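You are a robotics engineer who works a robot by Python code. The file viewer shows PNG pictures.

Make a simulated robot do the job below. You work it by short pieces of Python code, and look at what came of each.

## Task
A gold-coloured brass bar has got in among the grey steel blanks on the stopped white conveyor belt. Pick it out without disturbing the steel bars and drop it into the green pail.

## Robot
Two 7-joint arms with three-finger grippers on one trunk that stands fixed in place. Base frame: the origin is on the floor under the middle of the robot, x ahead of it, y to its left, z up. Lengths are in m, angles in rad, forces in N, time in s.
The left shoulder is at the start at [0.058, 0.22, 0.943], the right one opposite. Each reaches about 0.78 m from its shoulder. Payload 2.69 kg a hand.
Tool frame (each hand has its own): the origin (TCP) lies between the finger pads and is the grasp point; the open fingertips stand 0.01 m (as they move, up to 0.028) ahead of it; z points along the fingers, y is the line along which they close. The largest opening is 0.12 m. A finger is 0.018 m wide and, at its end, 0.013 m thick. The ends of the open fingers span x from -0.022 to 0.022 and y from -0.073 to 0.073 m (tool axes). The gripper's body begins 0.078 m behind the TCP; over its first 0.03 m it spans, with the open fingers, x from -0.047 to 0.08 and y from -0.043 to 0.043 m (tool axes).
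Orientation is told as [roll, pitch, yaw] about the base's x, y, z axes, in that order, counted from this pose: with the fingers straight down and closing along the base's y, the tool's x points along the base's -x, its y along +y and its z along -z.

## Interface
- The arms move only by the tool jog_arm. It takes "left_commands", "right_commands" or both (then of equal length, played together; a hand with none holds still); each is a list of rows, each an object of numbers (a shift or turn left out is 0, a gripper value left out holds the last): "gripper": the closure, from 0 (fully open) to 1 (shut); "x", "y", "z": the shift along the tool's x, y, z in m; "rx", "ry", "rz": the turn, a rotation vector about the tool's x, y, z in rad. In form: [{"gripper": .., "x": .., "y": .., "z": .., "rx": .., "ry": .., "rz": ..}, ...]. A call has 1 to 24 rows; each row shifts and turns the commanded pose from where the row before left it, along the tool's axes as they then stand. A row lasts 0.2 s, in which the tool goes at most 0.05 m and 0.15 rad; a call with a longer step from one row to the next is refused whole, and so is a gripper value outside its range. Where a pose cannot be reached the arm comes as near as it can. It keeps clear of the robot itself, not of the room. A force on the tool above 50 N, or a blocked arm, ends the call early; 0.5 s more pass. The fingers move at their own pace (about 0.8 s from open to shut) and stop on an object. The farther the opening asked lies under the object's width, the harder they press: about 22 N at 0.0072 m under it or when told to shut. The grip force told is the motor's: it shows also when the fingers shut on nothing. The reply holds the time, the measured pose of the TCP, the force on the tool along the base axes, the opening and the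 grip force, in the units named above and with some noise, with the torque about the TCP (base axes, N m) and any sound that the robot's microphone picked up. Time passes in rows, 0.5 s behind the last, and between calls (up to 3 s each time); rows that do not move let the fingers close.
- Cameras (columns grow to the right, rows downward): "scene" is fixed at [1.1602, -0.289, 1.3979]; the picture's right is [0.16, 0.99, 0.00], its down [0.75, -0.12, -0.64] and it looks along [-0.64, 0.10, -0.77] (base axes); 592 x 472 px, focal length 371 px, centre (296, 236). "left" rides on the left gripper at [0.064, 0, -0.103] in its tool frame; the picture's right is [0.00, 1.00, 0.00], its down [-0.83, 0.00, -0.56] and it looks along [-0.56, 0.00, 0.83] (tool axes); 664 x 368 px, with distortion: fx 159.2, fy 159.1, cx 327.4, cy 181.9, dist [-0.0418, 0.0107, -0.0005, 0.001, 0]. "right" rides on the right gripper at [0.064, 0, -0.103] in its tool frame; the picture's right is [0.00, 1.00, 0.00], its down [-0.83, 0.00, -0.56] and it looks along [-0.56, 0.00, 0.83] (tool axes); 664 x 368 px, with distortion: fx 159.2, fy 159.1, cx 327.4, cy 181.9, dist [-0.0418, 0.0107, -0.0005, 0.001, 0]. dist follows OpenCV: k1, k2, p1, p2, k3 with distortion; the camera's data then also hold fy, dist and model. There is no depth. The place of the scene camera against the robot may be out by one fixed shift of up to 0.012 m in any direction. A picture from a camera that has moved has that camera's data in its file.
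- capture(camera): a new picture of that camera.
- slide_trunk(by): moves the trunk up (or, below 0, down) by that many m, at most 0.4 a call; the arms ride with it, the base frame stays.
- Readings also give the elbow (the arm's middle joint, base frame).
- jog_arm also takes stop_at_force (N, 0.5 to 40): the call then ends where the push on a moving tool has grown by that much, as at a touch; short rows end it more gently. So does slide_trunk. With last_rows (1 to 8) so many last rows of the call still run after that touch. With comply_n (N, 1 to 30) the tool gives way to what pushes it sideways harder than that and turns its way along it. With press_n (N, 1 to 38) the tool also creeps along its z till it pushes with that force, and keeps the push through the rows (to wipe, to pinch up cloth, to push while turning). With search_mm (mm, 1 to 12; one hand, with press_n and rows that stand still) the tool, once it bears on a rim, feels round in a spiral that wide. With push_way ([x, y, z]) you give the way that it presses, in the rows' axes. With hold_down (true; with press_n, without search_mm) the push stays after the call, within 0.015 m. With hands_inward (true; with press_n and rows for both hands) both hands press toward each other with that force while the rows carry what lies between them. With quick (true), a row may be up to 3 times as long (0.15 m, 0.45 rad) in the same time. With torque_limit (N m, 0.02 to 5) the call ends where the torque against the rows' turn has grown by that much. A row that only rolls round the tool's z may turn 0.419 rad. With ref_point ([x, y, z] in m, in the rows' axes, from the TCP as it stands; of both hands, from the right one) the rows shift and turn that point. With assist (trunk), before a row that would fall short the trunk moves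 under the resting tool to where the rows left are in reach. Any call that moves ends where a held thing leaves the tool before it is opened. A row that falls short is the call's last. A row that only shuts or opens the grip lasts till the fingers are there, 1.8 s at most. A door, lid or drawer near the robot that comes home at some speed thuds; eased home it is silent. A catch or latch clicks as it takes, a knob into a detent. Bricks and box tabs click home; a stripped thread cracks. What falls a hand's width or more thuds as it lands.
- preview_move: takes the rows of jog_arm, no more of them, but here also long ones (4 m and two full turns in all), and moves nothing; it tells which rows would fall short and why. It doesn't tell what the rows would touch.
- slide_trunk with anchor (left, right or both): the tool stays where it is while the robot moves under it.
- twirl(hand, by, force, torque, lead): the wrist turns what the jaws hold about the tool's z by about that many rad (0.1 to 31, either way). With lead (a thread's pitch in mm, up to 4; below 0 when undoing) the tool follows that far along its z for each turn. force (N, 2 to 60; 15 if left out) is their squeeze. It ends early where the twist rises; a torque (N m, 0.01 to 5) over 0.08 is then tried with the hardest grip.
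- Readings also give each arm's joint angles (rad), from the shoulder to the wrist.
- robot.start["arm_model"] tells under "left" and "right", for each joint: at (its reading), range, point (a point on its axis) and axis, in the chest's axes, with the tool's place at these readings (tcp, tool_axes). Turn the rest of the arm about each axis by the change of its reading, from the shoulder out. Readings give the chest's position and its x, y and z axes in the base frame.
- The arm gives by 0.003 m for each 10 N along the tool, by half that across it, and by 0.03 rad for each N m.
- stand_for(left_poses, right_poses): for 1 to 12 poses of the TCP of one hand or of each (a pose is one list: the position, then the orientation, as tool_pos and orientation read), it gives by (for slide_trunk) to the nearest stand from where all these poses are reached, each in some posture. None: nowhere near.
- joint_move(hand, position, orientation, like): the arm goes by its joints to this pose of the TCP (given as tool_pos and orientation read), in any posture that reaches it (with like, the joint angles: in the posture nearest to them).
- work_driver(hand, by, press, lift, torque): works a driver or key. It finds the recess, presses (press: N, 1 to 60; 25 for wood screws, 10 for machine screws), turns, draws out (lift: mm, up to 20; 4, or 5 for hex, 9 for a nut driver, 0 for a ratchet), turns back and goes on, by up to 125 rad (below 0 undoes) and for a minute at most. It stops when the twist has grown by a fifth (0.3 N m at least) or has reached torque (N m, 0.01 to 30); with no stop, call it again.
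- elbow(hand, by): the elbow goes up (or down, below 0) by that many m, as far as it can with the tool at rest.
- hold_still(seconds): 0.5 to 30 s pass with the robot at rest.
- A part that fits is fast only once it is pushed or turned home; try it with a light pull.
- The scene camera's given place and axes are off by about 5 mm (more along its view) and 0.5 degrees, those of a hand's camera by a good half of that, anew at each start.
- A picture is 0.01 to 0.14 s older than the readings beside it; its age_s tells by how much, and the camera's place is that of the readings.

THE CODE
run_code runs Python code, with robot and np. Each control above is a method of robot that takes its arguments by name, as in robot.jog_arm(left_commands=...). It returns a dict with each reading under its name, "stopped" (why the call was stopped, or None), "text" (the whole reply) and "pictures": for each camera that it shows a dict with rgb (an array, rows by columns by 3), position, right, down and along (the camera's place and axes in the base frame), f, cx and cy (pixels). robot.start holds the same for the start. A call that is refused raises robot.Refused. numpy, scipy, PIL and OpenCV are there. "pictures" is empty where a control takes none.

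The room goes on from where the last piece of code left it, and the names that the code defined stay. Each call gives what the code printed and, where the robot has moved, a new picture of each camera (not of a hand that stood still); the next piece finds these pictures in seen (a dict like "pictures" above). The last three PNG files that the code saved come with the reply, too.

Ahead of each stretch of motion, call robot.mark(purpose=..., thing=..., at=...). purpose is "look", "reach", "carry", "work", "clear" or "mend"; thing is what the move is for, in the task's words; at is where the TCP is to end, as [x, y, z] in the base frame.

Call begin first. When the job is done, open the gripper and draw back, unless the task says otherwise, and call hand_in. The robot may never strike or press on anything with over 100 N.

Request:
begin()

```text
The code runs in /workdir/runs/start0.
t: 0.0
left_tool_pos: [0.4041, 0.0444, 0.9882]
left_orientation: [-0.001, 0.0, 0.002]
left_ft_force: [-0.3, 0.0, -0.3]
left_moment: [0.01, 0.0, -0.01]
left_gripper_width: 0.12
left_grasp_force: 0.0
left_joint angles: [2.96, 0.232, 1.23, 1.363, -0.73, -1.679, 1.026]
left_elbow: [0.2523, 0.2592, 1.1591]
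right_tool_pos: [0.4243, -0.3703, 0.9878]
right_orientation: [0.0, -0.003, 0.001]
right_ft_force: [0.7, 0.2, -0.7]
right_moment: [0.03, 0.02, -0.01]
right_gripper_width: 0.12
right_grasp_force: 0.0
right_joint angles: [2.96, -0.269, -1.168, 1.332, 0.74, -1.682, -0.932]
right_elbow: [0.2509, -0.1713, 1.1543]
trunk travel left (down, up): [-0.315, 0.123]
chest position: [0.0395, 0.0011, 0.9516]
chest axes: [[0.8714, 0.0, -0.4907], [0.0, 1.0, 0.0], [0.4907, 0.0, 0.8714]]
at 0 s; pictures: scene, right, left
```

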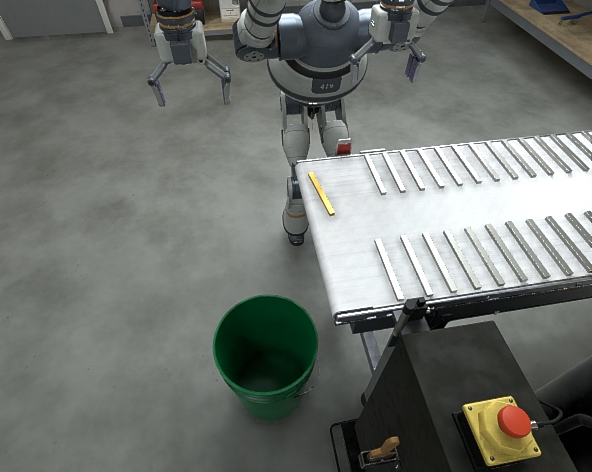

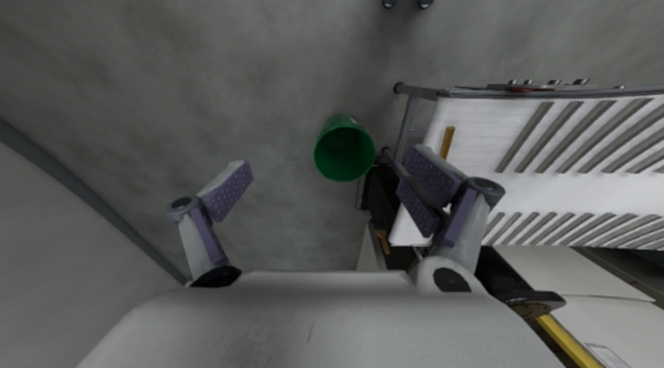

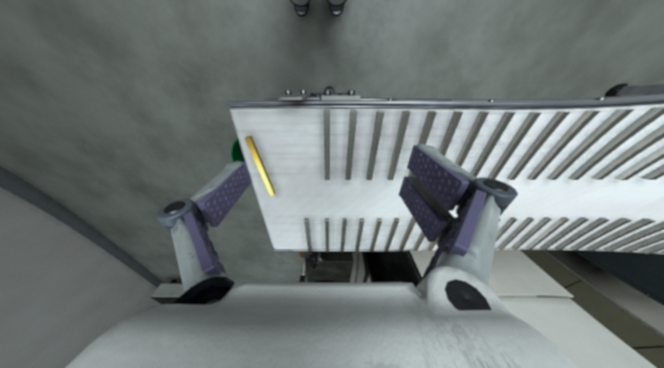

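```python
from PIL import Image
import cv2
P=robot.start['pictures']
for k,v in P.items():
    print(k,{a:(b if a!='rgb' else b.shape) for a,b in v.items()})
def crop(p,box,s,name):
    im=Image.fromarray(np.asarray(p['rgb'],dtype=np.uint8)).crop(box)
    im=im.resize((im.width*s,im.height*s),Image.BICUBIC); im.save(name)
crop(P['scene'],(280,140,400,240),9,'a.png')
crop(P['left'],(210,100,340,220),8,'b.png')
crop(P['right'],(300,90,480,220),6,'c.png')
print(robot.start.keys()); print(robot.start['arm_model'])
```

```text
scene {'position': array([ 1.1602, -0.289 ,  1.3979]), 'right': array([0.1624, 0.9867, 0.    ]), 'down': array([ 0.7549, -0.1243, -0.644 ]), 'along': array([-0.6355,  0.1046, -0.765 ]), 'f': 370.7, 'cx': 296.0, 'cy': 236.0, 'age_s': 0.071, 'rgb': (472, 592, 3)}
right {'position': array([ 0.3594, -0.3691,  1.09  ]), 'right': array([-0.004 ,  1.    , -0.0014]), 'down': array([0.8301, 0.0041, 0.5576]), 'along': array([ 0.5576,  0.0011, -0.8301]), 'f': 159.2, 'cx': 327.4, 'cy': 181.9, 'fy': 159.1, 'dist': array([-0.0418,  0.0107, -0.0005,  0.001 ,  0.    ]), 'model': 'radial', 'age_s': 0.046, 'rgb': (368, 664, 3)}
left {'position': array([0.34  , 0.0445, 1.0924]), 'right': array([ 2.3e-03,  1.0e+00, -4.0e-04]), 'down': array([ 0.8305, -0.0017,  0.5571]), 'along': array([ 0.5571, -0.0016, -0.8305]), 'f': 159.2, 'cx': 327.4, 'cy': 181.9, 'fy': 159.1, 'dist': array([-0.0418,  0.0107, -0.0005,  0.001 ,  0.    ]), 'model': 'radial', 'age_s': 0.035, 'rgb': (368, 664, 3)}
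dict_keys(['stopped', 'text', 't', 'left_tool_pos', 'left_orientation', 'left_ft_force', 'left_moment', 'left_gripper_width', 'left_grasp_force', 'left_joint angles', 'left_elbow', 'right_tool_pos', 'right_orientation', 'right_ft_force', 'right_moment', 'right_gripper_width', 'right_grasp_force', 'right_joint angles', 'right_elbow', 'trunk travel left (down, up)', 'chest position', 'chest axes', 'pictures', 'arm_model'])
{'left': {'at': [2.96008, 0.23161, 1.23098, 1.3631, -0.7292, -1.67883, 1.02713], 'range': [[-1.15192, 2.96706], [-0.40143, 2.56563], [-2.56563, 2.56563], [0.03491, 2.51327], [-2.86234, 2.86234], [-2.00713, 2.00713], [-3.00197, 3.00197]], 'point': [[0.02, 0.1542, 0.0], [0.02, 0.2202, 0.0], [0.0354, 0.2403, 0.0836], [0.0816, 0.2611, 0.2831], [0.1183, 0.1996, 0.3385], [0.1905, 0.0441, 0.4019], [0.2175, 0.0441, 0.354]], 'axis': [[0.0, -1.0, 0.0], [-0.9836, 0.0, 0.1806], [-0.1758, -0.2295, -0.9573], [0.9135, 0.3244, -0.2455], [-0.3952, 0.8506, -0.3467], [-0.7454, -0.5175, -0.4201], [-0.491, 0.0002, 0.8711]], 'slides': [False, False, False, False, False, False, False], 'tcp': [0.2988, 0.0441, 0.2099], 'tool_axes': [[-0.8711, -0.0003, -0.491], [-0.0001, 1.0, -0.0003], [0.491, -0.0002, -0.8711]]}, 'right': {'at': [2.96008, -0.26913, -1.16693, 1.33204, 0.74054, -1.68302, -0.9327], 'range': [[-1.15192, 2.96706], [-0.40143, 2.56563], [-2.56563, 2.56563], [0.03491, 2.51327], [-2.86234, 2.86234], [-2.00713, 2.00713], [-3.00197, 3.00197]], 'point': [[0.02, -0.1542, 0.0], [0.02, -0.2202, 0.0], [0.0352, -0.197, 0.0828], [0.0829, -0.1679, 0.2809], [0.1243, -0.2233, 0.3393], [0.2084, -0.3692, 0.4104], [0.2355, -0.3692, 0.3625]], 'axis': [[0.0, -1.0, 0.0], [0.9836, 0.0, -0.1806], [0.1741, 0.2659, 0.9481], [0.8855, 0.3789, -0.2688], [0.4597, -0.7984, 0.3889], [-0.699, -0.5954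, -0.3961], [0.4928, 0.0002, -0.8701]], 'slides': [False, False, False, False, False, False, False], 'tcp': [0.317, -0.3692, 0.2186], 'tool_axes': [[-0.8701, 0.0003, -0.4928], [0.0002, 1.0, 0.0003], [0.4928, 0.0002, -0.8701]]}}
at 0 s; pictures: a.png, b.png, c.png
```

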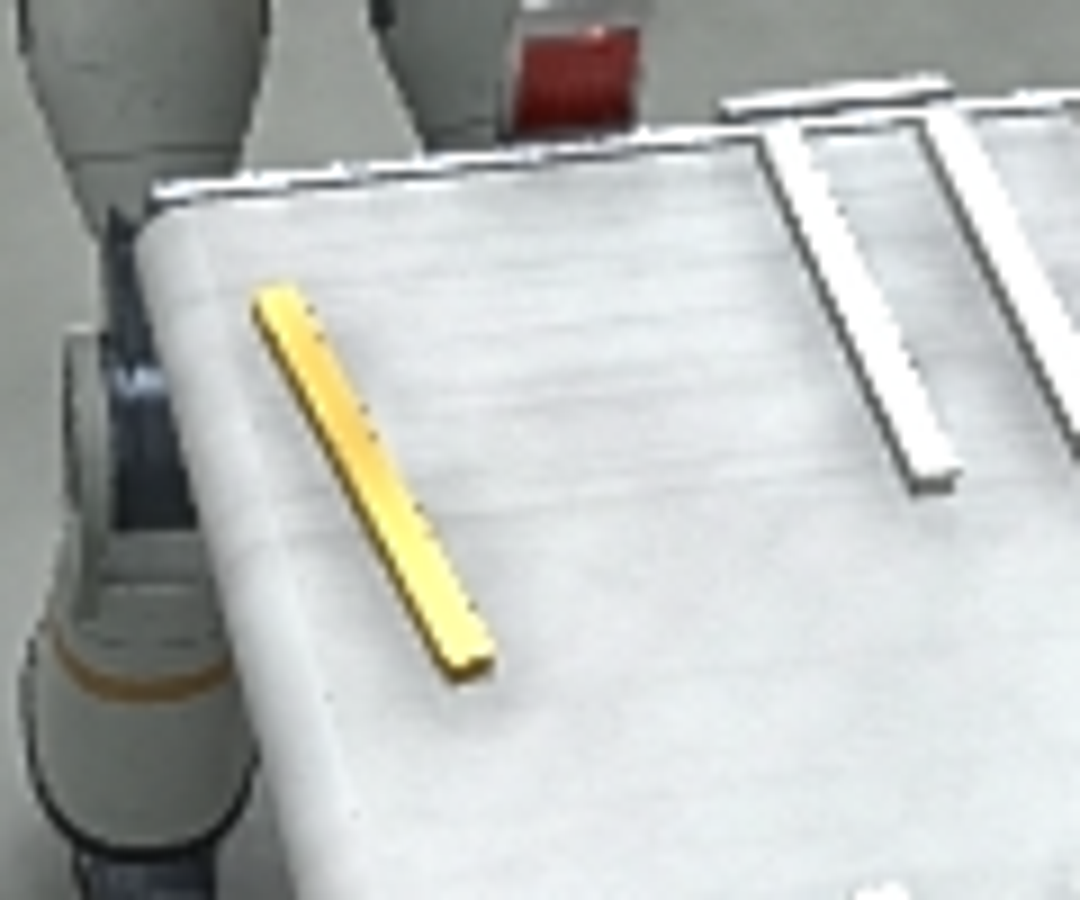

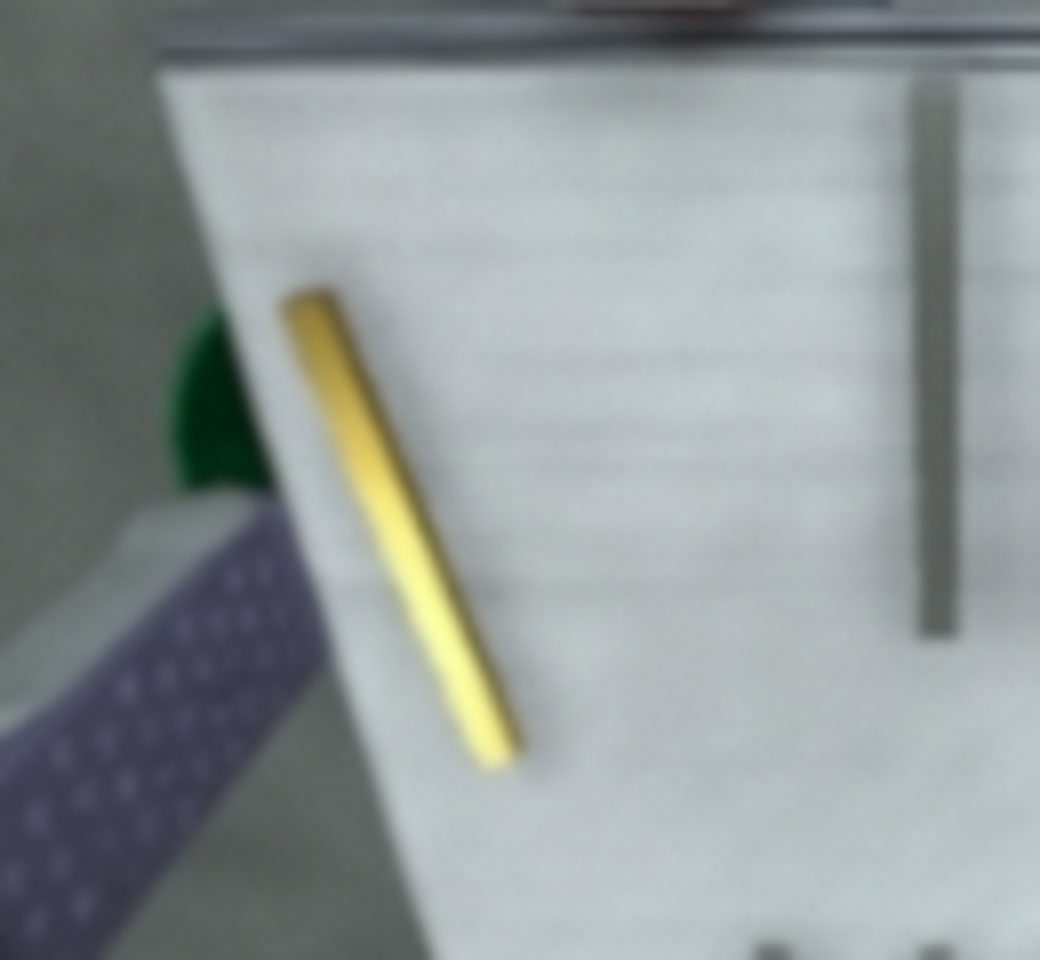

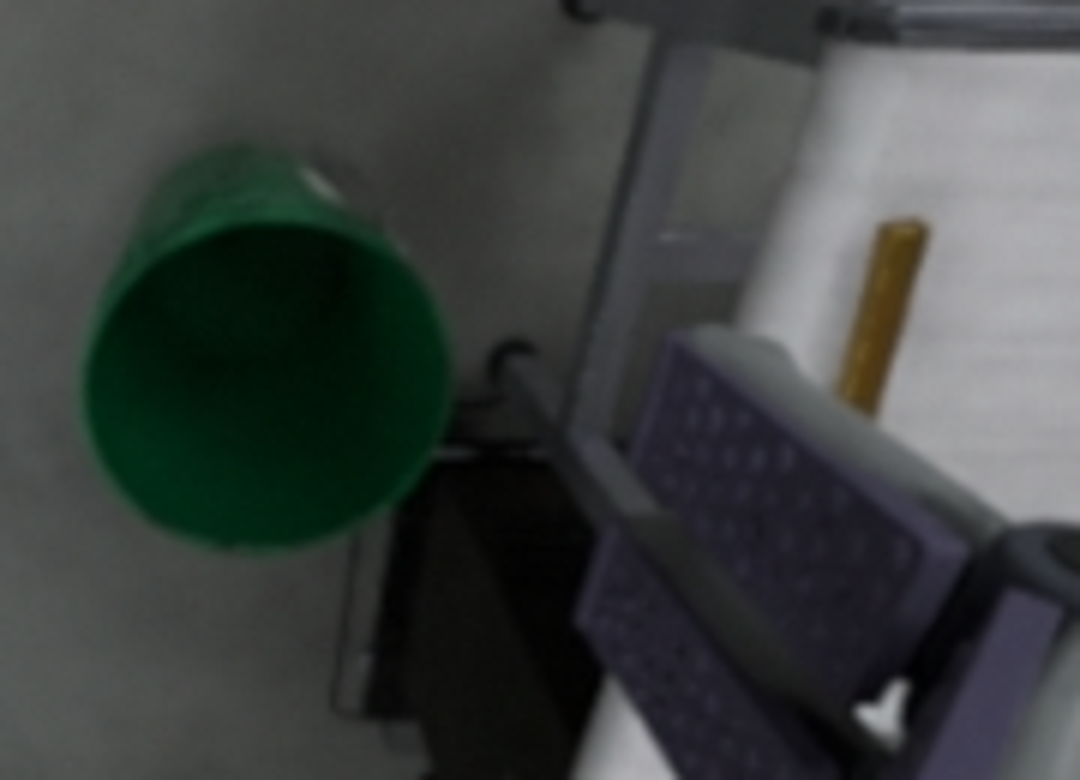

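```python
from scipy.optimize import least_squares
from scipy.spatial.transform import Rotation as Rot
def ray(p,uv):
    if 'dist' in p:
        K=np.array([[p['f'],0,p['cx']],[0,p['fy'],p['cy']],[0,0,1]])
        x,y=cv2.undistortPoints(np.array([[uv]],float),K,np.array(p['dist']))[0,0]
    else:
        x=(uv[0]-p['cx'])/p['f']; y=(uv[1]-p['cy'])/p['f']
    d=p['right']*x+p['down']*y+p['along']; return np.array(p['position']),d/np.linalg.norm(d)
def proj(p,X):
    X=np.atleast_2d(X)-p['position']
    c=np.stack([X@p['right'],X@p['down'],X@p['along']],1)
    if 'dist' in p:
        K=np.array([[p['f'],0,p['cx']],[0,p['fy'],p['cy']],[0,0,1]])
        return cv2.projectPoints(c,np.zeros(3),np.zeros(3),K,np.array(p['dist']))[0][:,0]
    return c[:,:2]/c[:,2:]*p['f']+[p['cx'],p['cy']]
def tri(rs):
    A=np.zeros((3,3));b=np.zeros(3)
    for o,d in rs:
        M=np.eye(3)-np.outer(d,d);A+=M;b+=M@o
    X=np.linalg.solve(A,b)
    return X,[np.linalg.norm(np.cross(X-o,d)) for o,d in rs]
def onz(p,uv,z):
    o,d=ray(p,uv); return o+d*(z-o[2])/d[2]
np.set_printoptions(precision=4,suppress=True)
S,L,R_=P['scene'],P['left'],P['right']
print(tri([ray(S,(310.6,172.0)),ray(L,(247.8,136.9)),ray(R_,(450.6,127.0))]))
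print(tri([ray(L,(247.8,136.9)),ray(R_,(450.6,127.0))]))
print(tri([ray(S,(332.2,212.8)),ray(L,(271.4,195.1))]))
print('steel',tri([ray(S,(383.5,192.3)),ray(L,(326.8,179.2))]))
# pail rim
crop(S,(195,275,345,435),6,'a.png')
sr=[(214,345),(266,295),(319,343),(268,393)]
rr=[(314,154),(345,126.5),(375,152),(343,181.5)]
def res(q):
    t=np.linspace(0,2*np.pi,720)
    C=np.stack([q[0]+q[3]*np.cos(t),q[1]+q[3]*np.sin(t),q[2]+0*t],1)
    a=proj(S,C);b=proj(R_,C)
    return [a[:,0].min()-213.5,a[:,0].max()-319,a[:,1].min()-295,a[:,1].max()-394,b[:,0].min()-313.5,b[:,0].max()-375,b[:,1].min()-125.5,b[:,1].max()-181.5]
r=least_squares(res,[0.6,-0.3,0.4,0.13]);print(r.x,r.fun)
crop(S,(0,0,592,472),2,'b.png')
```

```text
(array([ 0.44  , -0.126 ,  0.7736]), [np.float64(0.006894378547172649), np.float64(0.0067731166310603845), np.float64(0.0003715162214485348)])
(array([ 0.4425, -0.1215,  0.7688]), [np.float64(0.0013625784075287331), np.float64(0.001362578407528852)])
(array([ 0.5907, -0.1047,  0.776 ]), [np.float64(0.005826519144203617), np.float64(0.005826519144203653)])
steel (array([0.5417, 0.036 , 0.776 ]), [np.float64(0.006937509773871005), np.float64(0.006937509773871061)])
[ 0.6895 -0.2956  0.3781  0.1511] [ 1.5424  0.4394 -0.1489 -0.1515 -2.1227 -1.3031 -0.4509  0.9068]
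at 0 s; pictures: a.png, b.png
```

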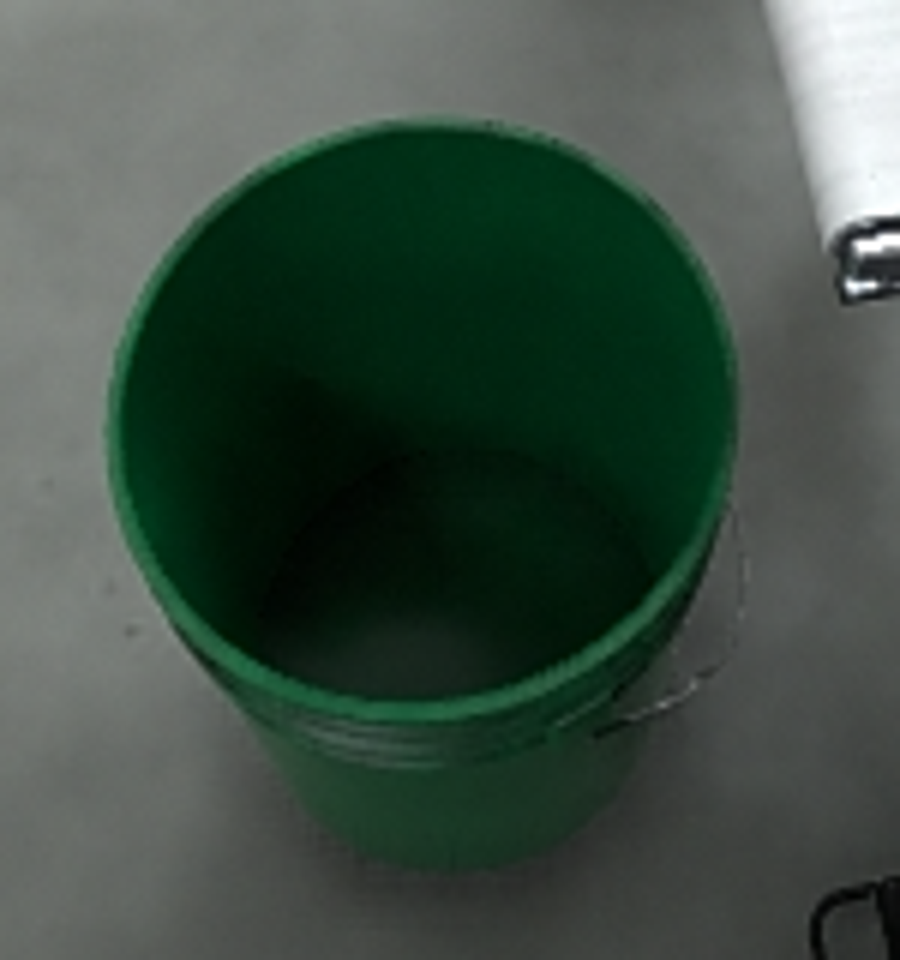

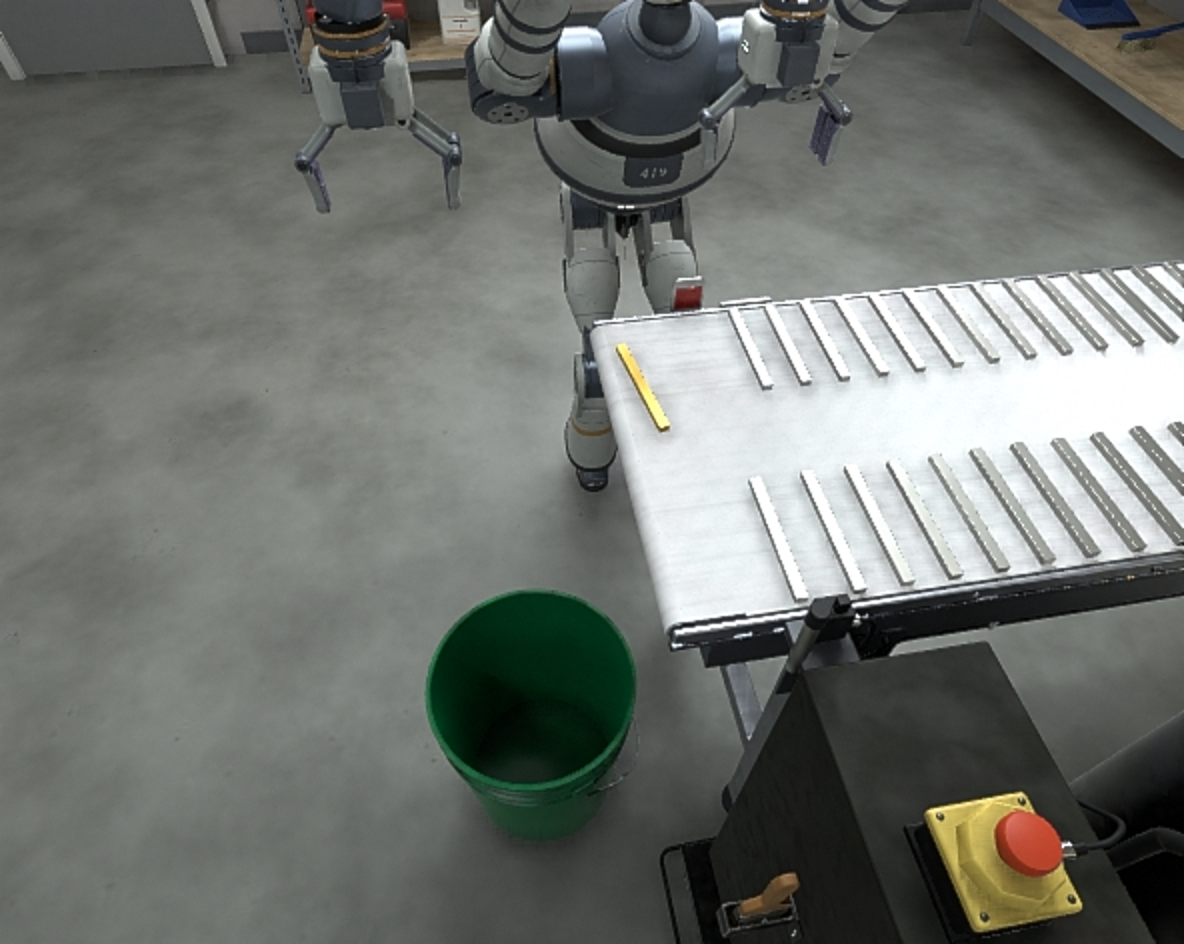

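```python
R0=np.diag([-1.,1,-1])
def Rof(rpy): return Rot.from_euler('xyz',rpy).as_matrix()@R0
def rows_from(p0,Ra,poses,grips=None):
    rows=[];p=np.array(p0,float);R=Ra
    for i,(q,Q) in enumerate(poses):
        d=R.T@(q-p); w=Rot.from_matrix(R.T@Q).as_rotvec()
        r=dict(x=d[0],y=d[1],z=d[2],rx=w[0],ry=w[1],rz=w[2])
        if grips is not None: r['gripper']=grips[i]
        rows.append({k:float(v) for k,v in r.items()});p=np.array(q,float);R=Q
    return rows
st=robot.start
p0=np.array(st['right_tool_pos']);Ra=Rof(st['right_orientation'])
G=Rof([0,0,0.14])
base=[(np.array([0.517,-0.111,0.86]),G),(np.array([0.517,-0.111,0.795]),G),(np.array([0.517,-0.111,0.87]),G),(np.array([0.56,-0.29,0.87]),G)]
for tgt,pitch in [((0.66,-0.3,0.75),-0.4),((0.66,-0.3,0.62),-0.6),((0.66,-0.3,0.55),-0.7),((0.66,-0.3,0.5),-0.8)]:
    print(tgt,pitch,robot.preview_move(right_commands=rows_from(p0,Ra,base+[(np.array(tgt),Rof([0,pitch,0]))]))['text'])
for z,pitch in [(0.6,0),(0.5,0),(0.5,-0.4),(0.45,-0.4),(0.45,-0.7)]:
    print(z,pitch,robot.stand_for(right_poses=[[0.68,-0.3,z,0,pitch,0]])['text'])
```

```text
(0.66, -0.3, 0.75) -0.4 right hand would fall short: row 1, 2, 3, 4 (row 1: the arm would meet the robot's body; short by 0.257 m and 0.122 rad; another posture of the arm reaches the last pose; with assist the robot looks for a place from which the rows are in reach)
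(0.66, -0.3, 0.62) -0.6 right hand would fall short: row 1, 2, 3, 4 (row 1: the arm would meet the robot's body; short by 0.257 m and 0.122 rad; another posture of the arm reaches the last pose; with assist the robot looks for a place from which the rows are in reach)
(0.66, -0.3, 0.55) -0.7 right hand would fall short: row 1, 2, 3, 4 (row 1: the arm would meet the robot's body; short by 0.257 m and 0.122 rad; another posture of the arm reaches the last pose; with assist the robot looks for a place from which the rows are in reach)
(0.66, -0.3, 0.5) -0.8 right hand would fall short: row 1, 2, 3, 4 (row 1: the arm would meet the robot's body; short by 0.257 m and 0.122 rad; another posture of the arm reaches the last pose; with assist the robot looks for a place from which the rows are in reach)
0.6 0 by: None
0.5 0 by: None
0.5 -0.4 by: -0.3
0.45 -0.4 by: -0.3
0.45 -0.7 by: -0.3
at 0 s; pictures: scene
```

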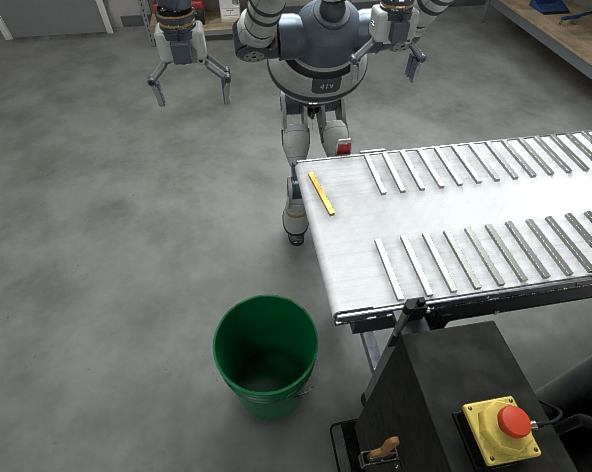

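```python
AM=st['arm_model']['right']
def fk(q,cp=None,ca=None,am=AM):
    cp=np.array(st['chest position']) if cp is None else np.array(cp)
    C=np.array(st['chest axes'] if ca is None else ca).T
    R=np.eye(3);t=np.zeros(3);pts=[]
    for i in range(7):
        pt=np.array(am['point'][i]);ax=np.array(am['axis'][i]);ax/=np.linalg.norm(ax)
        pts.append(cp+C@(R@pt+t))
        Ri=Rot.from_rotvec(ax*(q[i]-am['at'][i])).as_matrix()
        t=R@(pt-Ri@pt)+t;R=R@Ri
    return cp+C@(R@np.array(am['tcp'])+t),C@R@np.array(am['tool_axes']).T,np.array(pts)
q0=np.array(st['right_joint angles']);print(fk(q0))
lo,hi=np.array(AM['range']).T
def ik(p,Q,qi,w=0.003,**k):
    def f(q):
        a,b,_=fk(q,**k);return np.r_[a-p,0.3*Rot.from_matrix(b@Q.T).as_rotvec(),w*(q-qi)]
    r=least_squares(f,np.clip(qi,lo+1e-3,hi-1e-3),bounds=(lo,hi));return r.x,np.linalg.norm(r.fun[:6])
rng=np.random.default_rng(0)
for i in range(12):
    qi=q0 if i==0 else rng.uniform(lo,hi)
    q,e=ik(np.array([0.517,-0.111,0.86]),G,qi)
    print(q,round(e,4),fk(q)[2][3])
def pv(poses): return robot.preview_move(right_commands=rows_from(p0,Ra,[(np.array(a),b) for a,b in poses]))['text']
print(pv([((0.48,-0.37,0.88),G),((0.517,-0.25,0.86),G),((0.517,-0.111,0.86),G),((0.517,-0.111,0.795),G)]))
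print(pv([((0.52,-0.34,0.92),G),((0.53,-0.25,0.88),G),((0.517,-0.111,0.86),G),((0.517,-0.111,0.795),G)]))
print(robot.stand_for(right_poses=[[0.517,-0.111,0.86,0,0,0.14],[0.517,-0.111,0.795,0,0,0.14]])['text'])
```

```text
(array([ 0.4229, -0.3686,  0.9867]), array([[-1.    ,  0.0019,  0.0029],
       [ 0.0019,  1.    , -0.0015],
       [-0.0029, -0.0016, -1.    ]]), array([[ 0.0569, -0.1531,  0.9418],
       [ 0.0569, -0.2191,  0.9418],
       [ 0.1108, -0.1959,  1.0065],
       [ 0.2496, -0.1668,  1.1557],
       [ 0.3143, -0.2223,  1.1863],
       [ 0.4223, -0.3683,  1.2071],
       [ 0.4224, -0.3684,  1.1521]]))
[ 2.958  -0.4014 -0.2144  1.2131  0.464  -1.2869 -0.1887] 0.0001 [ 0.2516 -0.1109  1.1315]
[ 2.293  -0.4014 -1.8912  0.4249 -1.2904  2.0071  2.9924] 0.0554 [ 0.3276 -0.1301  1.0084]
[ 2.9092 -0.3566 -0.0511  1.068  -2.8623  1.3397 -3.002 ] 0.0531 [ 0.2631 -0.1188  1.1235]
[ 2.9095 -0.3567 -0.051   1.0685 -2.8623  1.3392 -3.002 ] 0.0531 [ 0.2631 -0.1188  1.1236]
[-0.8341  2.5656  2.5656  0.0349 -2.1443  2.0071  2.5636] 0.3444 [ 0.2922 -0.3906  0.9709]
[ 2.5959  0.3179  1.1732  1.2138 -1.0416 -1.5493  0.6517] 0.0001 [ 0.3105 -0.2853  1.0718]
[ 2.1392  0.3112  2.0008  1.2155  1.459   2.0071 -2.3905] 0.0003 [ 0.3409 -0.2838  0.9694]
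[ 2.3053  0.3556  1.6972  1.2145  1.6987  1.8318 -2.3926] 0.0002 [ 0.332  -0.2941  1.0074]
[ 2.511   0.3452  1.3302  1.2159  1.9755  1.6302 -2.4474] 0.0003 [ 0.3176 -0.2918  1.0531]
[-0.7569  2.5656 -1.5737  1.511  -1.3351 -1.653   0.8147] 0.047 [ 0.3049 -0.3539  1.0187]
[ 2.7638  0.214   0.8341  1.2136  2.3979  1.3878 -2.6202] 0.0001 [ 0.2936 -0.2604  1.1087]
[ 2.9671  2.5656 -0.2611  2.5133  2.8623 -0.8668  0.6407] 0.4382 [-0.0794 -0.3716  0.7326]
right hand would fall short: row 3, 4 (row 3: the arm would meet the robot's body; short by 0.055 m and 0.0 rad; another posture of the arm reaches the last pose; with assist the robot looks for a place from which the rows are in reach)
right hand would fall short: row 3, 4 (row 3: the arm would meet the robot's body; short by 0.04 m and 0.0 rad; another posture of the arm reaches the last pose; with assist the robot looks for a place from which the rows are in reach)
by: 0.0
at 0 s; pictures: scene
```

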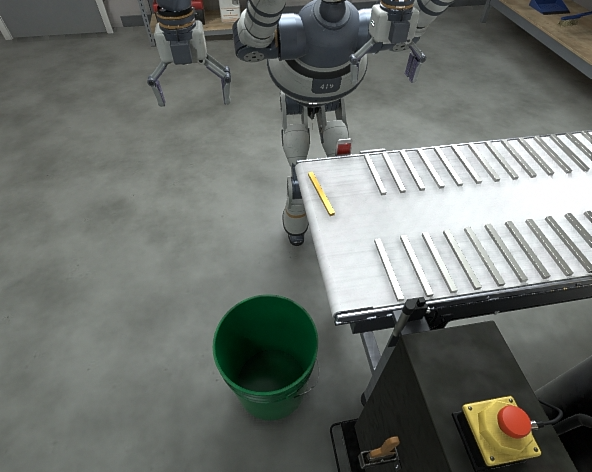

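```python
pre=np.array([0.517,-0.111,0.875])
qg,e=ik(pre,G,np.array([2.68,0.27,1.0,1.21,-0.9,-1.47,0.6]));print(qg,e)
for s in np.linspace(0,1,9):
    a,b,pts=fk(q0+(qg-q0)*s);print(a,b[:,2],pts[3])
q=qg
for p,Q in [((0.517,-0.111,0.795),G),((0.54,-0.2,0.86),Rof([0,-0.15,0.1])),((0.6,-0.3,0.8),Rof([0,-0.4,0])),((0.65,-0.3,0.65),Rof([0,-0.6,0])),((0.665,-0.3,0.52),Rof([0,-0.75,0]))]:
    q,e=ik(np.array(p),Q,q);print(p,q,round(e,4),fk(q)[2][[3,5]].ravel())
```

```text
[ 2.6998  0.2651  1.0147  1.18   -0.8865 -1.5037  0.5803] 4.654271938703697e-06
[ 0.4229 -0.3686  0.9867] [ 0.0029 -0.0015 -1.    ] [ 0.2496 -0.1668  1.1557]
[ 0.4203 -0.3473  0.9265] [-0.2237  0.04   -0.9739] [ 0.2627 -0.1823  1.1465]
[ 0.4172 -0.3216  0.8805] [-0.3934  0.0261 -0.919 ] [ 0.2739 -0.1961  1.1368]
[ 0.4181 -0.2929  0.8469] [-0.4903 -0.0286 -0.8711] [ 0.2829 -0.2088  1.1274]
[ 0.4254 -0.2607  0.8244] [-0.5101 -0.0968 -0.8546] [ 0.2899 -0.2207  1.1187]
[ 0.44   -0.2247  0.8136] [-0.4584 -0.147  -0.8765] [ 0.2951 -0.2325  1.1112]
[ 0.4613 -0.1854  0.8166] [-0.3465 -0.1532 -0.9255] [ 0.2984 -0.2446  1.105 ]
[ 0.4878 -0.1457  0.8363] [-0.1887 -0.1026 -0.9767] [ 0.3001 -0.2577  1.0999]
[ 0.517 -0.111  0.875] [ 0.  0. -1.] [ 0.3001 -0.2722  1.0956]
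(0.517, -0.111, 0.795) [ 2.5967  0.2933  0.958   1.3129 -0.9631 -1.3156  0.6444] 0.0 [ 0.3137 -0.2811  1.0677  0.517  -0.1109  1.0154]
(0.54, -0.2, 0.86) [ 2.7477  0.5134  0.9319  1.3633 -1.0349 -1.3302  0.5407] 0.0 [ 0.2759 -0.3423  1.0917  0.5072 -0.2032  1.0779]
(0.6, -0.3, 0.8) [ 2.6539  0.7069  0.8218  1.3783 -1.2789 -0.9826  0.5326] 0.0 [ 0.2651 -0.3925  1.0523  0.5142 -0.2999  1.003 ]
(0.65, -0.3, 0.65) [ 2.2805  0.6179  0.7561  1.245  -1.6536 -0.4864  0.8279] 0.0001 [ 0.3048 -0.372   0.9702  0.5256 -0.3     0.832 ]
(0.665, -0.3, 0.52) [ 1.7729  0.5149  1.0397  0.8563 -2.262  -0.2676  1.176 ] 0.0002 [ 0.3053 -0.3412  0.8469  0.5149 -0.3     0.6814]
at 0 s; pictures: none, as the robot has not moved
```

```python
from scipy.spatial.transform import Slerp
def line(pa,Ra,pb,Rb,n,ease=True):
    sl=Slerp([0,1],Rot.from_matrix([Ra,Rb]));out=[]
    for i in range(1,n+1):
        s=i/n
        if ease: s=0.5*s+0.5*(3*s*s-2*s**3)
        out.append((np.array(pa)+(np.array(pb)-pa)*s,sl(min(s,1)).as_matrix()))
    return out
rr_=rows_from(p0,Ra,line(p0,Ra,np.array([0.517,-0.111,0.86]),G,14))
print(robot.preview_move(right_commands=rr_)['text'])
print(robot.preview_move(right_commands=rr_,left_commands=[dict(y=0.03)]*5+[dict(y=0)]*9)['text'])
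for z in (0.9,0.92):
  for qi in ([2.68,0.27,1.0,1.21,-0.9,-1.47,0.6],[2.85,0.1,0.6,1.21,-0.5,-1.35,0.4]):
    qg,e=ik(np.array([0.51,-0.125,z]),G,np.array(qi));print(z,qg,e)
    print(np.array([fk(q0+(qg-q0)*s)[0] for s in np.linspace(0,1,7)]).T)
```

```text
right hand would fall short: row 4, 5, 6, 7, 8, 9, 10, 11, 12, 13, 14 (row 4: the arm would meet the robot's body; short by 0.024 m and 0.017 rad; another posture of the arm reaches the last pose; with assist the robot looks for a place from which the rows are in reach)
right hand would fall short: row 4, 5, 6, 7, 8, 9, 10, 11, 12, 13, 14 (row 4: the arm would meet the robot's body; short by 0.024 m and 0.017 rad; another posture of the arm reaches the last pose; with assist the robot looks for a place from which the rows are in reach)
0.9 [ 2.749   0.3     1.0227  1.187  -0.8737 -1.5558  0.5618] 5.658101927086438e-06
[[ 0.4229  0.4176  0.4145  0.4219  0.4421  0.4733  0.51  ]
 [-0.3686 -0.3384 -0.3018 -0.2608 -0.2149 -0.1666 -0.125 ]
 [ 0.9867  0.9122  0.8629  0.8351  0.8287  0.8484  0.9   ]]
0.9 [ 2.9237  0.1399  0.6146  1.187  -0.4973 -1.3958  0.366 ] 3.2892754336061657e-06
[[ 0.4229  0.4275  0.4343  0.4464  0.4644  0.4868  0.51  ]
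 [-0.3686 -0.3452 -0.3141 -0.2762 -0.2311 -0.1796 -0.125 ]
 [ 0.9867  0.9324  0.8927  0.8676  0.8582  0.8676  0.9   ]]
0.92 [ 2.7676  0.2816  1.0353  1.1287 -0.8584 -1.6094  0.5394] 1.3856127872632882e-05
[[ 0.4229  0.4193  0.4181  0.4265  0.4468  0.4764  0.51  ]
 [-0.3686 -0.3357 -0.2972 -0.2552 -0.2095 -0.163  -0.125 ]
 [ 0.9867  0.9154  0.8696  0.8455  0.8432  0.8666  0.92  ]]
0.92 [ 2.9359  0.1303  0.6244  1.1287 -0.4861 -1.4587  0.3508] 1.1162193074886099e-05
[[ 0.4229  0.4287  0.4365  0.4491  0.467   0.4885  0.51  ]
 [-0.3686 -0.3426 -0.3097 -0.2708 -0.2259 -0.1762 -0.125 ]
 [ 0.9867  0.9352  0.8989  0.8774  0.8718  0.8849  0.92  ]]
at 0 s; pictures: scene
```

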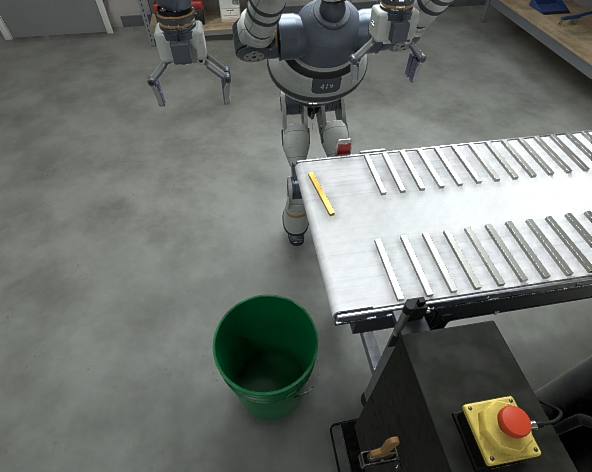

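```python
pre=np.array([0.515,-0.112,0.905])
qg,e=ik(pre,G,np.array([2.88,0.14,0.68,1.17,-0.55,-1.42,0.38]));print(qg,e)
robot.mark(purpose='reach',thing='brass bar',at=[0.517,-0.111,0.795])
r=robot.joint_move(hand='right',position=pre.tolist(),orientation=[0,0,0.14],like=qg.tolist())
print(r['text'])
```

```text
[ 2.8822  0.1245  0.6819  1.1172 -0.5386 -1.4452  0.3973] 6.086957303523728e-06
t: 2.9
left_tool_pos: [0.4041, 0.0444, 0.9884]
left_orientation: [-0.001, 0.0, 0.002]
left_ft_force: [0.6, 0.5, -0.6]
left_moment: [0.0, 0.04, -0.04]
left_gripper_width: 0.12
left_grasp_force: 0.1
left_joint angles: [2.96, 0.232, 1.232, 1.361, -0.73, -1.679, 1.026]
left_elbow: [0.2523, 0.2592, 1.1591]
right_tool_pos: [0.5152, -0.1121, 0.9046]
right_orientation: [-0.002, 0.002, 0.138]
right_ft_force: [0.2, 0.3, 0.0]
right_moment: [0.03, -0.02, 0.0]
right_gripper_width: 0.12
right_grasp_force: 0.0
right_joint angles: [2.871, 0.136, 0.716, 1.117, -0.571, -1.456, 0.421]
right_elbow: [0.2784, -0.2409, 1.1317]
trunk travel left (down, up): [-0.315, 0.123]
chest position: [0.0395, 0.0011, 0.9513]
chest axes: [[0.8712, 0.0, -0.491], [0.0, 1.0, 0.0], [0.491, 0.0, 0.8712]]
at 3 s; pictures: scene, right
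```

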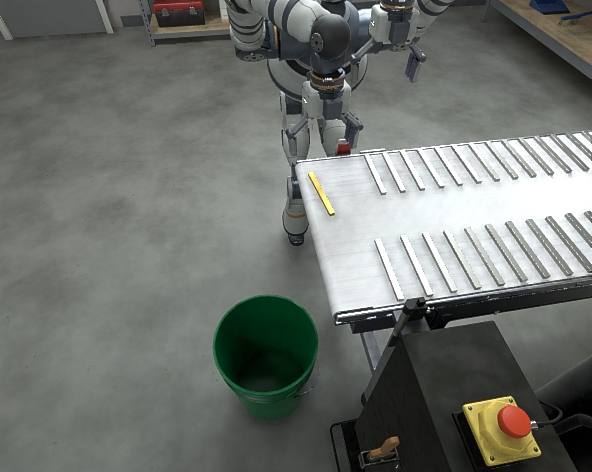

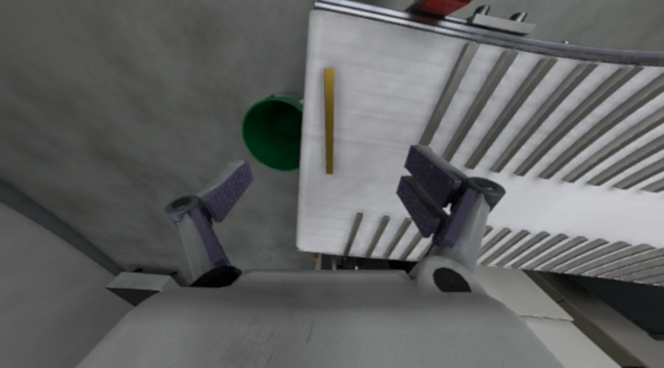

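```python
R1=seen['right']
crop(R1,(300,55,360,185),8,'a.png')
def barfit(p,box):
    im=p['rgb'].astype(float); y=(im[...,0]-im[...,2])/(im[...,0]+im[...,2]+1)
    x0,y0,x1,y1=box; d=(im[...,0]-im[...,2])[y0:y1,x0:x1]
    out=[]
    for j,row in enumerate(d):
        if row.max()>25:
            w=np.clip(row/row.max(),0,1);w[w<0.12]=0
            out.append((j+y0,(w*np.arange(x0,x1)).sum()/w.sum(),w.sum(),row.max()))
    return np.array(out)
b=barfit(R1,(315,55,345,185));print(b[:4],b[::15],b[-4:])
A=tri([ray(L,(247.8,136.9)),ray(R_,(450.6,127.0)),ray(R1,(b[2,1],b[0,0]-0.3))]);print(A)
B=tri([ray(L,(271.4,195.1)),ray(R1,(b[-3,1],b[-1,0]+0.3))]);print(B)
for z in (0.765,0.77,0.775):
    a_=onz(R1,(b[2,1],b[0,0]-0.3),z);b_=onz(R1,(b[-3,1],b[-1,0]+0.3),z);print(z,(a_+b_)/2,np.linalg.norm(a_-b_),np.arctan2(*(b_-a_)[[1,0]]))
m=b[40];print(np.linalg.norm(onz(R1,(m[1]-m[2]/2,m[0]),0.77)-onz(R1,(m[1]+m[2]/2,m[0]),0.77)))
```

```text
[[ 68.     328.7128   9.0926  54.    ]
 [ 69.     328.6685   9.1667  78.    ]
 [ 70.     328.6218   9.1667  90.    ]
 [ 71.     328.5936   9.0753  93.    ]] [[ 68.     328.7128   9.0926  54.    ]
 [ 83.     328.5931   8.7805  82.    ]
 [ 98.     328.7807   8.1549  71.    ]
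 [113.     328.8747   7.7258  62.    ]
 [128.     328.6587   7.2982  57.    ]
 [143.     328.7732   6.807   57.    ]
 [158.     328.8892   6.4     55.    ]
 [173.     328.7476   6.5625  32.    ]] [[170.     328.8314   6.25    56.    ]
 [171.     328.8129   6.3333  54.    ]
 [172.     328.6839   6.5957  47.    ]
 [173.     328.7476   6.5625  32.    ]]
(array([ 0.4424, -0.1214,  0.7689]), [np.float64(0.0014172924632825752), np.float64(0.001313046515052737), np.float64(0.0001745600084341604)])
(array([ 0.5899, -0.099 ,  0.7765]), [np.float64(0.001854783358702357), np.float64(0.0018547833587023793)])
0.765 [ 0.5184 -0.11    0.765 ] 0.15416820886820412 0.14759762531102674
0.77 [ 0.517  -0.1102  0.77  ] 0.1509934104977717 0.1475976253110265
0.775 [ 0.5157 -0.1104  0.775 ] 0.14781861212733904 0.14759762531102663
0.010927761929411462
at 3 s; pictures: a.png
```

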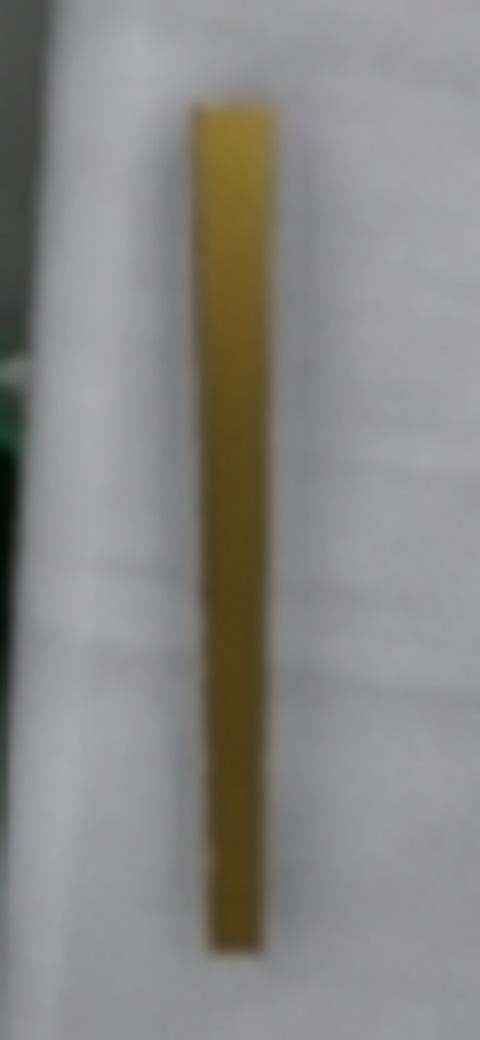

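```python
G=Rof([0,0,0.146])
cp=pre.copy();cR=Rof([0,0,0.14])
def show(r):
    for k in ['stopped','t','right_tool_pos','right_orientation','right_ft_force','right_moment','right_gripper_width','right_grasp_force','right_joint angles','right_elbow','left_tool_pos']: print(k,r.get(k))
    print([l for l in r['text'].split('\n') if not l.startswith(('left_','right_','chest','trunk','t:'))])
tg=np.array([0.5168,-0.1104,0.818])
rows=rows_from(cp,cR,line(cp,cR,tg,G,5),[0.25,0.5,0.72,0.72,0.72])
t=robot.preview_move(right_commands=rows+[dict(z=0.03)])['text'];print(t)
if 'would fall short' not in t:
    robot.mark(purpose='reach',thing='brass bar',at=[0.517,-0.110,0.795])
    r=robot.jog_arm(right_commands=rows);show(r);cp=tg;cR=G
```

```text
every row is in reach
stopped None
t 4.3
right_tool_pos [0.5172, -0.1106, 0.8173]
right_orientation [0.003, 0.003, 0.143]
right_ft_force [0.7, 0.4, 0.2]
right_moment [-0.03, 0.02, 0.01]
right_gripper_width 0.0331
right_grasp_force 0.1
right_joint angles [2.779, 0.145, 0.649, 1.285, -0.607, -1.21, 0.461]
right_elbow [0.2983, -0.2452, 1.1091]
left_tool_pos [0.4042, 0.0444, 0.9882]
["right joints allow a turn about the tool's z of: [2.967, -3.665]"]
at 4 s; pictures: scene, right
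```

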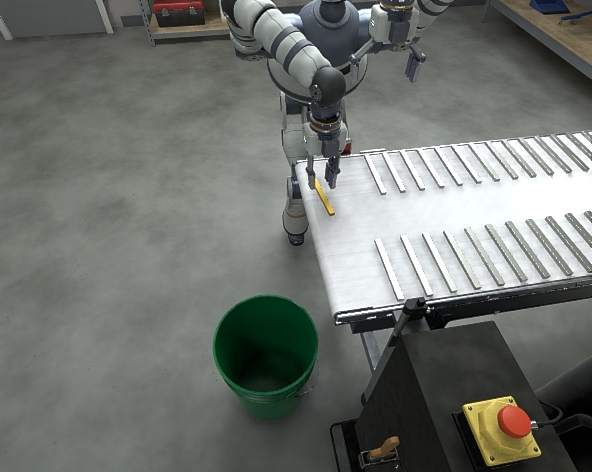

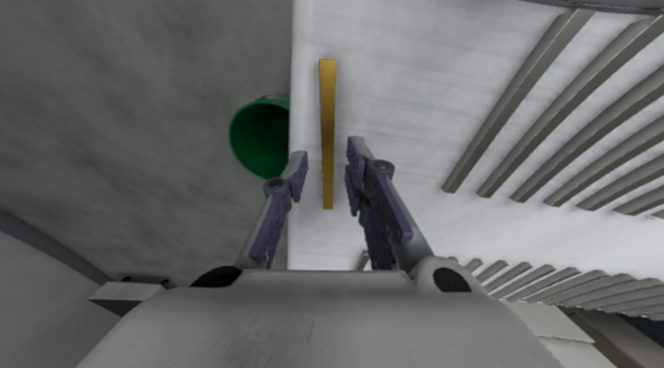

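```python
R2=seen['right'];b2=barfit(R2,(312,45,344,220));print(b2[:3],b2[-3:])
for z in (0.765,0.768,0.77,0.772,0.775):
    o=[]
    for p,bb in ((R1,b),(R2,b2)):
        a_=onz(p,(bb[2,1],bb[0,0]-0.2),z);b_=onz(p,(bb[-3,1],bb[-1,0]+0.2),z);o+=[(a_+b_)/2,round(np.linalg.norm(a_-b_),4),round(np.arctan2(*(b_-a_)[[1,0]]),3)]
    print(z,o)
Rm=Rof(r['right_orientation']);pm=np.array(r['right_tool_pos'])
for uv,yy in (((307,151),-0.0165),((349,136),0.0165)):
    o,d=ray(R2,uv);o=Rm.T@(o-pm);d=Rm.T@d;print(o+d*(yy-o[1])/d[1],o+d*(0.028-o[2])/d[2])
crop(R2,(260,45,400,225),6,'a.png');crop(seen['scene'],(285,140,365,230),10,'b.png')
```

```text
[[ 58.     327.6376  13.1852  27.    ]
 [ 59.     327.2397  14.3559  59.    ]
 [ 60.     327.0639  15.1047  86.    ]] [[207.     327.3652   9.0508  59.    ]
 [208.     327.3034   8.9565  46.    ]
 [209.     327.2553   8.7037  27.    ]]
0.765 [array([ 0.5183, -0.11  ,  0.765 ]), np.float64(0.1539), np.float64(0.148), array([ 0.5198, -0.1096,  0.765 ]), np.float64(0.159), np.float64(0.147)]
0.768 [array([ 0.5175, -0.1101,  0.768 ]), np.float64(0.152), np.float64(0.148), array([ 0.5185, -0.1098,  0.768 ]), np.float64(0.1559), np.float64(0.147)]
0.77 [array([ 0.517 , -0.1102,  0.77  ]), np.float64(0.1507), np.float64(0.148), array([ 0.5177, -0.1099,  0.77  ]), np.float64(0.1539), np.float64(0.147)]
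0.772 [array([ 0.5164, -0.1103,  0.772 ]), np.float64(0.1494), np.float64(0.148), array([ 0.5168, -0.1101,  0.772 ]), np.float64(0.1518), np.float64(0.147)]
0.775 [array([ 0.5156, -0.1105,  0.775 ]), np.float64(0.1475), np.float64(0.148), array([ 0.5155, -0.1102,  0.775 ]), np.float64(0.1487), np.float64(0.147)]
[ 0.0113 -0.0165  0.0231] [ 0.0092 -0.0172  0.028 ]
[0.0268 0.0165 0.0144] [0.0225 0.0184 0.028 ]
at 4 s; pictures: a.png, b.png
```

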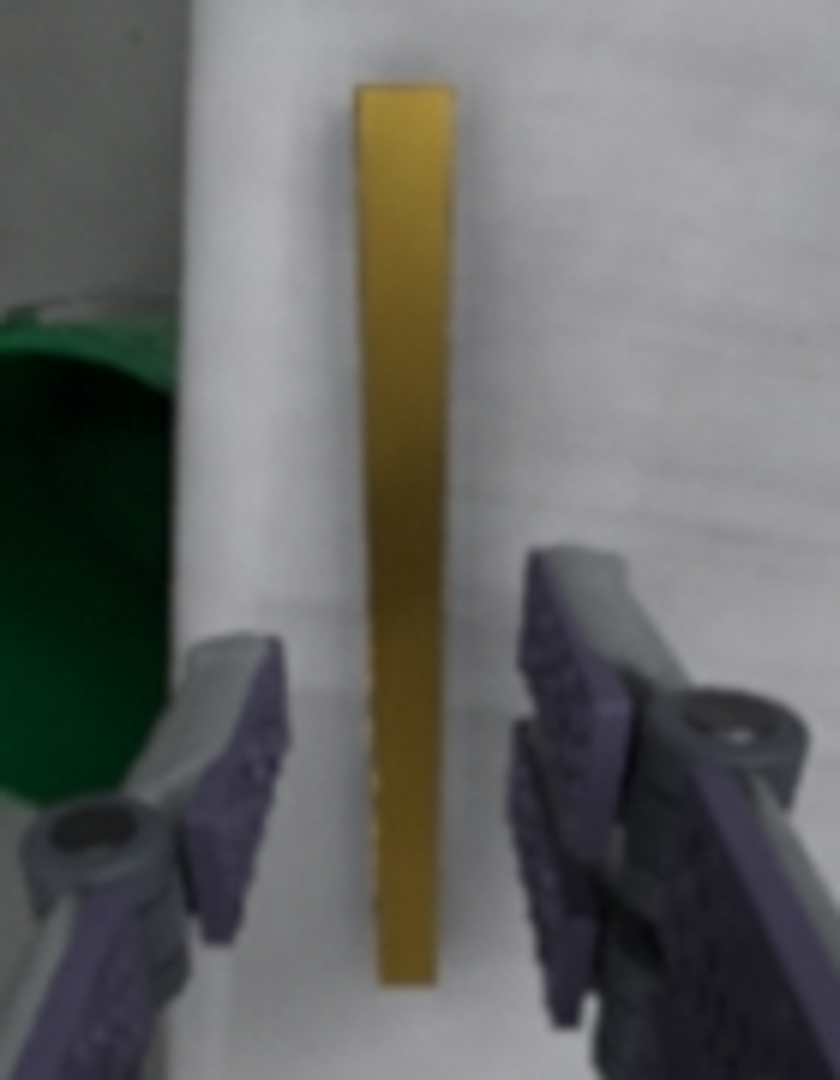

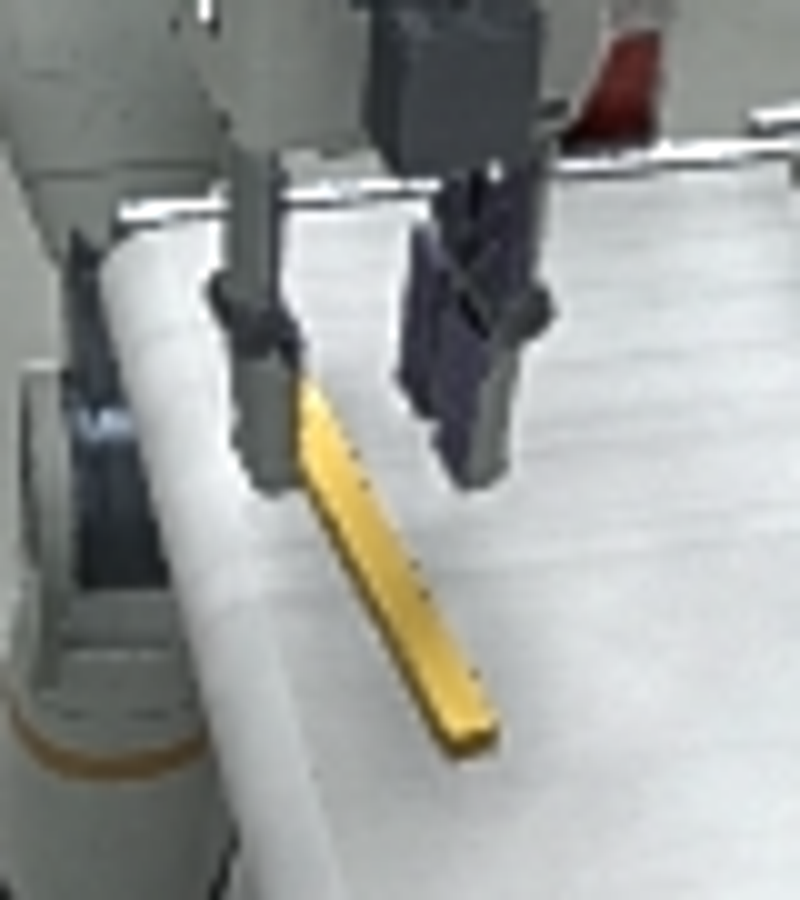

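```python
robot.mark(purpose='reach',thing='brass bar',at=[0.517,-0.110,0.794])
rows=[dict(z=0.005)]*3+[dict(z=0.002)]*9
r=robot.jog_arm(right_commands=rows,stop_at_force=3);show(r)
```

```text
stopped stopped in row 12 (right hand): the force on the tool changed by as much as was asked; the commanded pose now lies on the row's line, as far along as the tool got
t 7.2
right_tool_pos [0.5177, -0.1103, 0.789]
right_orientation [0.003, 0.003, 0.143]
right_ft_force [-0.3, -0.3, 0.8]
right_moment [0.01, 0.02, 0.0]
right_gripper_width 0.0331
right_grasp_force 0.0
right_joint angles [2.742, 0.14, 0.625, 1.319, -0.623, -1.134, 0.475]
right_elbow [0.3018, -0.2414, 1.1035]
left_tool_pos [0.4041, 0.0444, 0.9882]
["right joints allow a turn about the tool's z of: [3.142, -3.665]", "stopped in row 12 (right hand): the force on the tool changed by as much as was asked; the commanded pose now lies on the row's line, as far along as the tool got"]
at 7 s; pictures: scene, right
```

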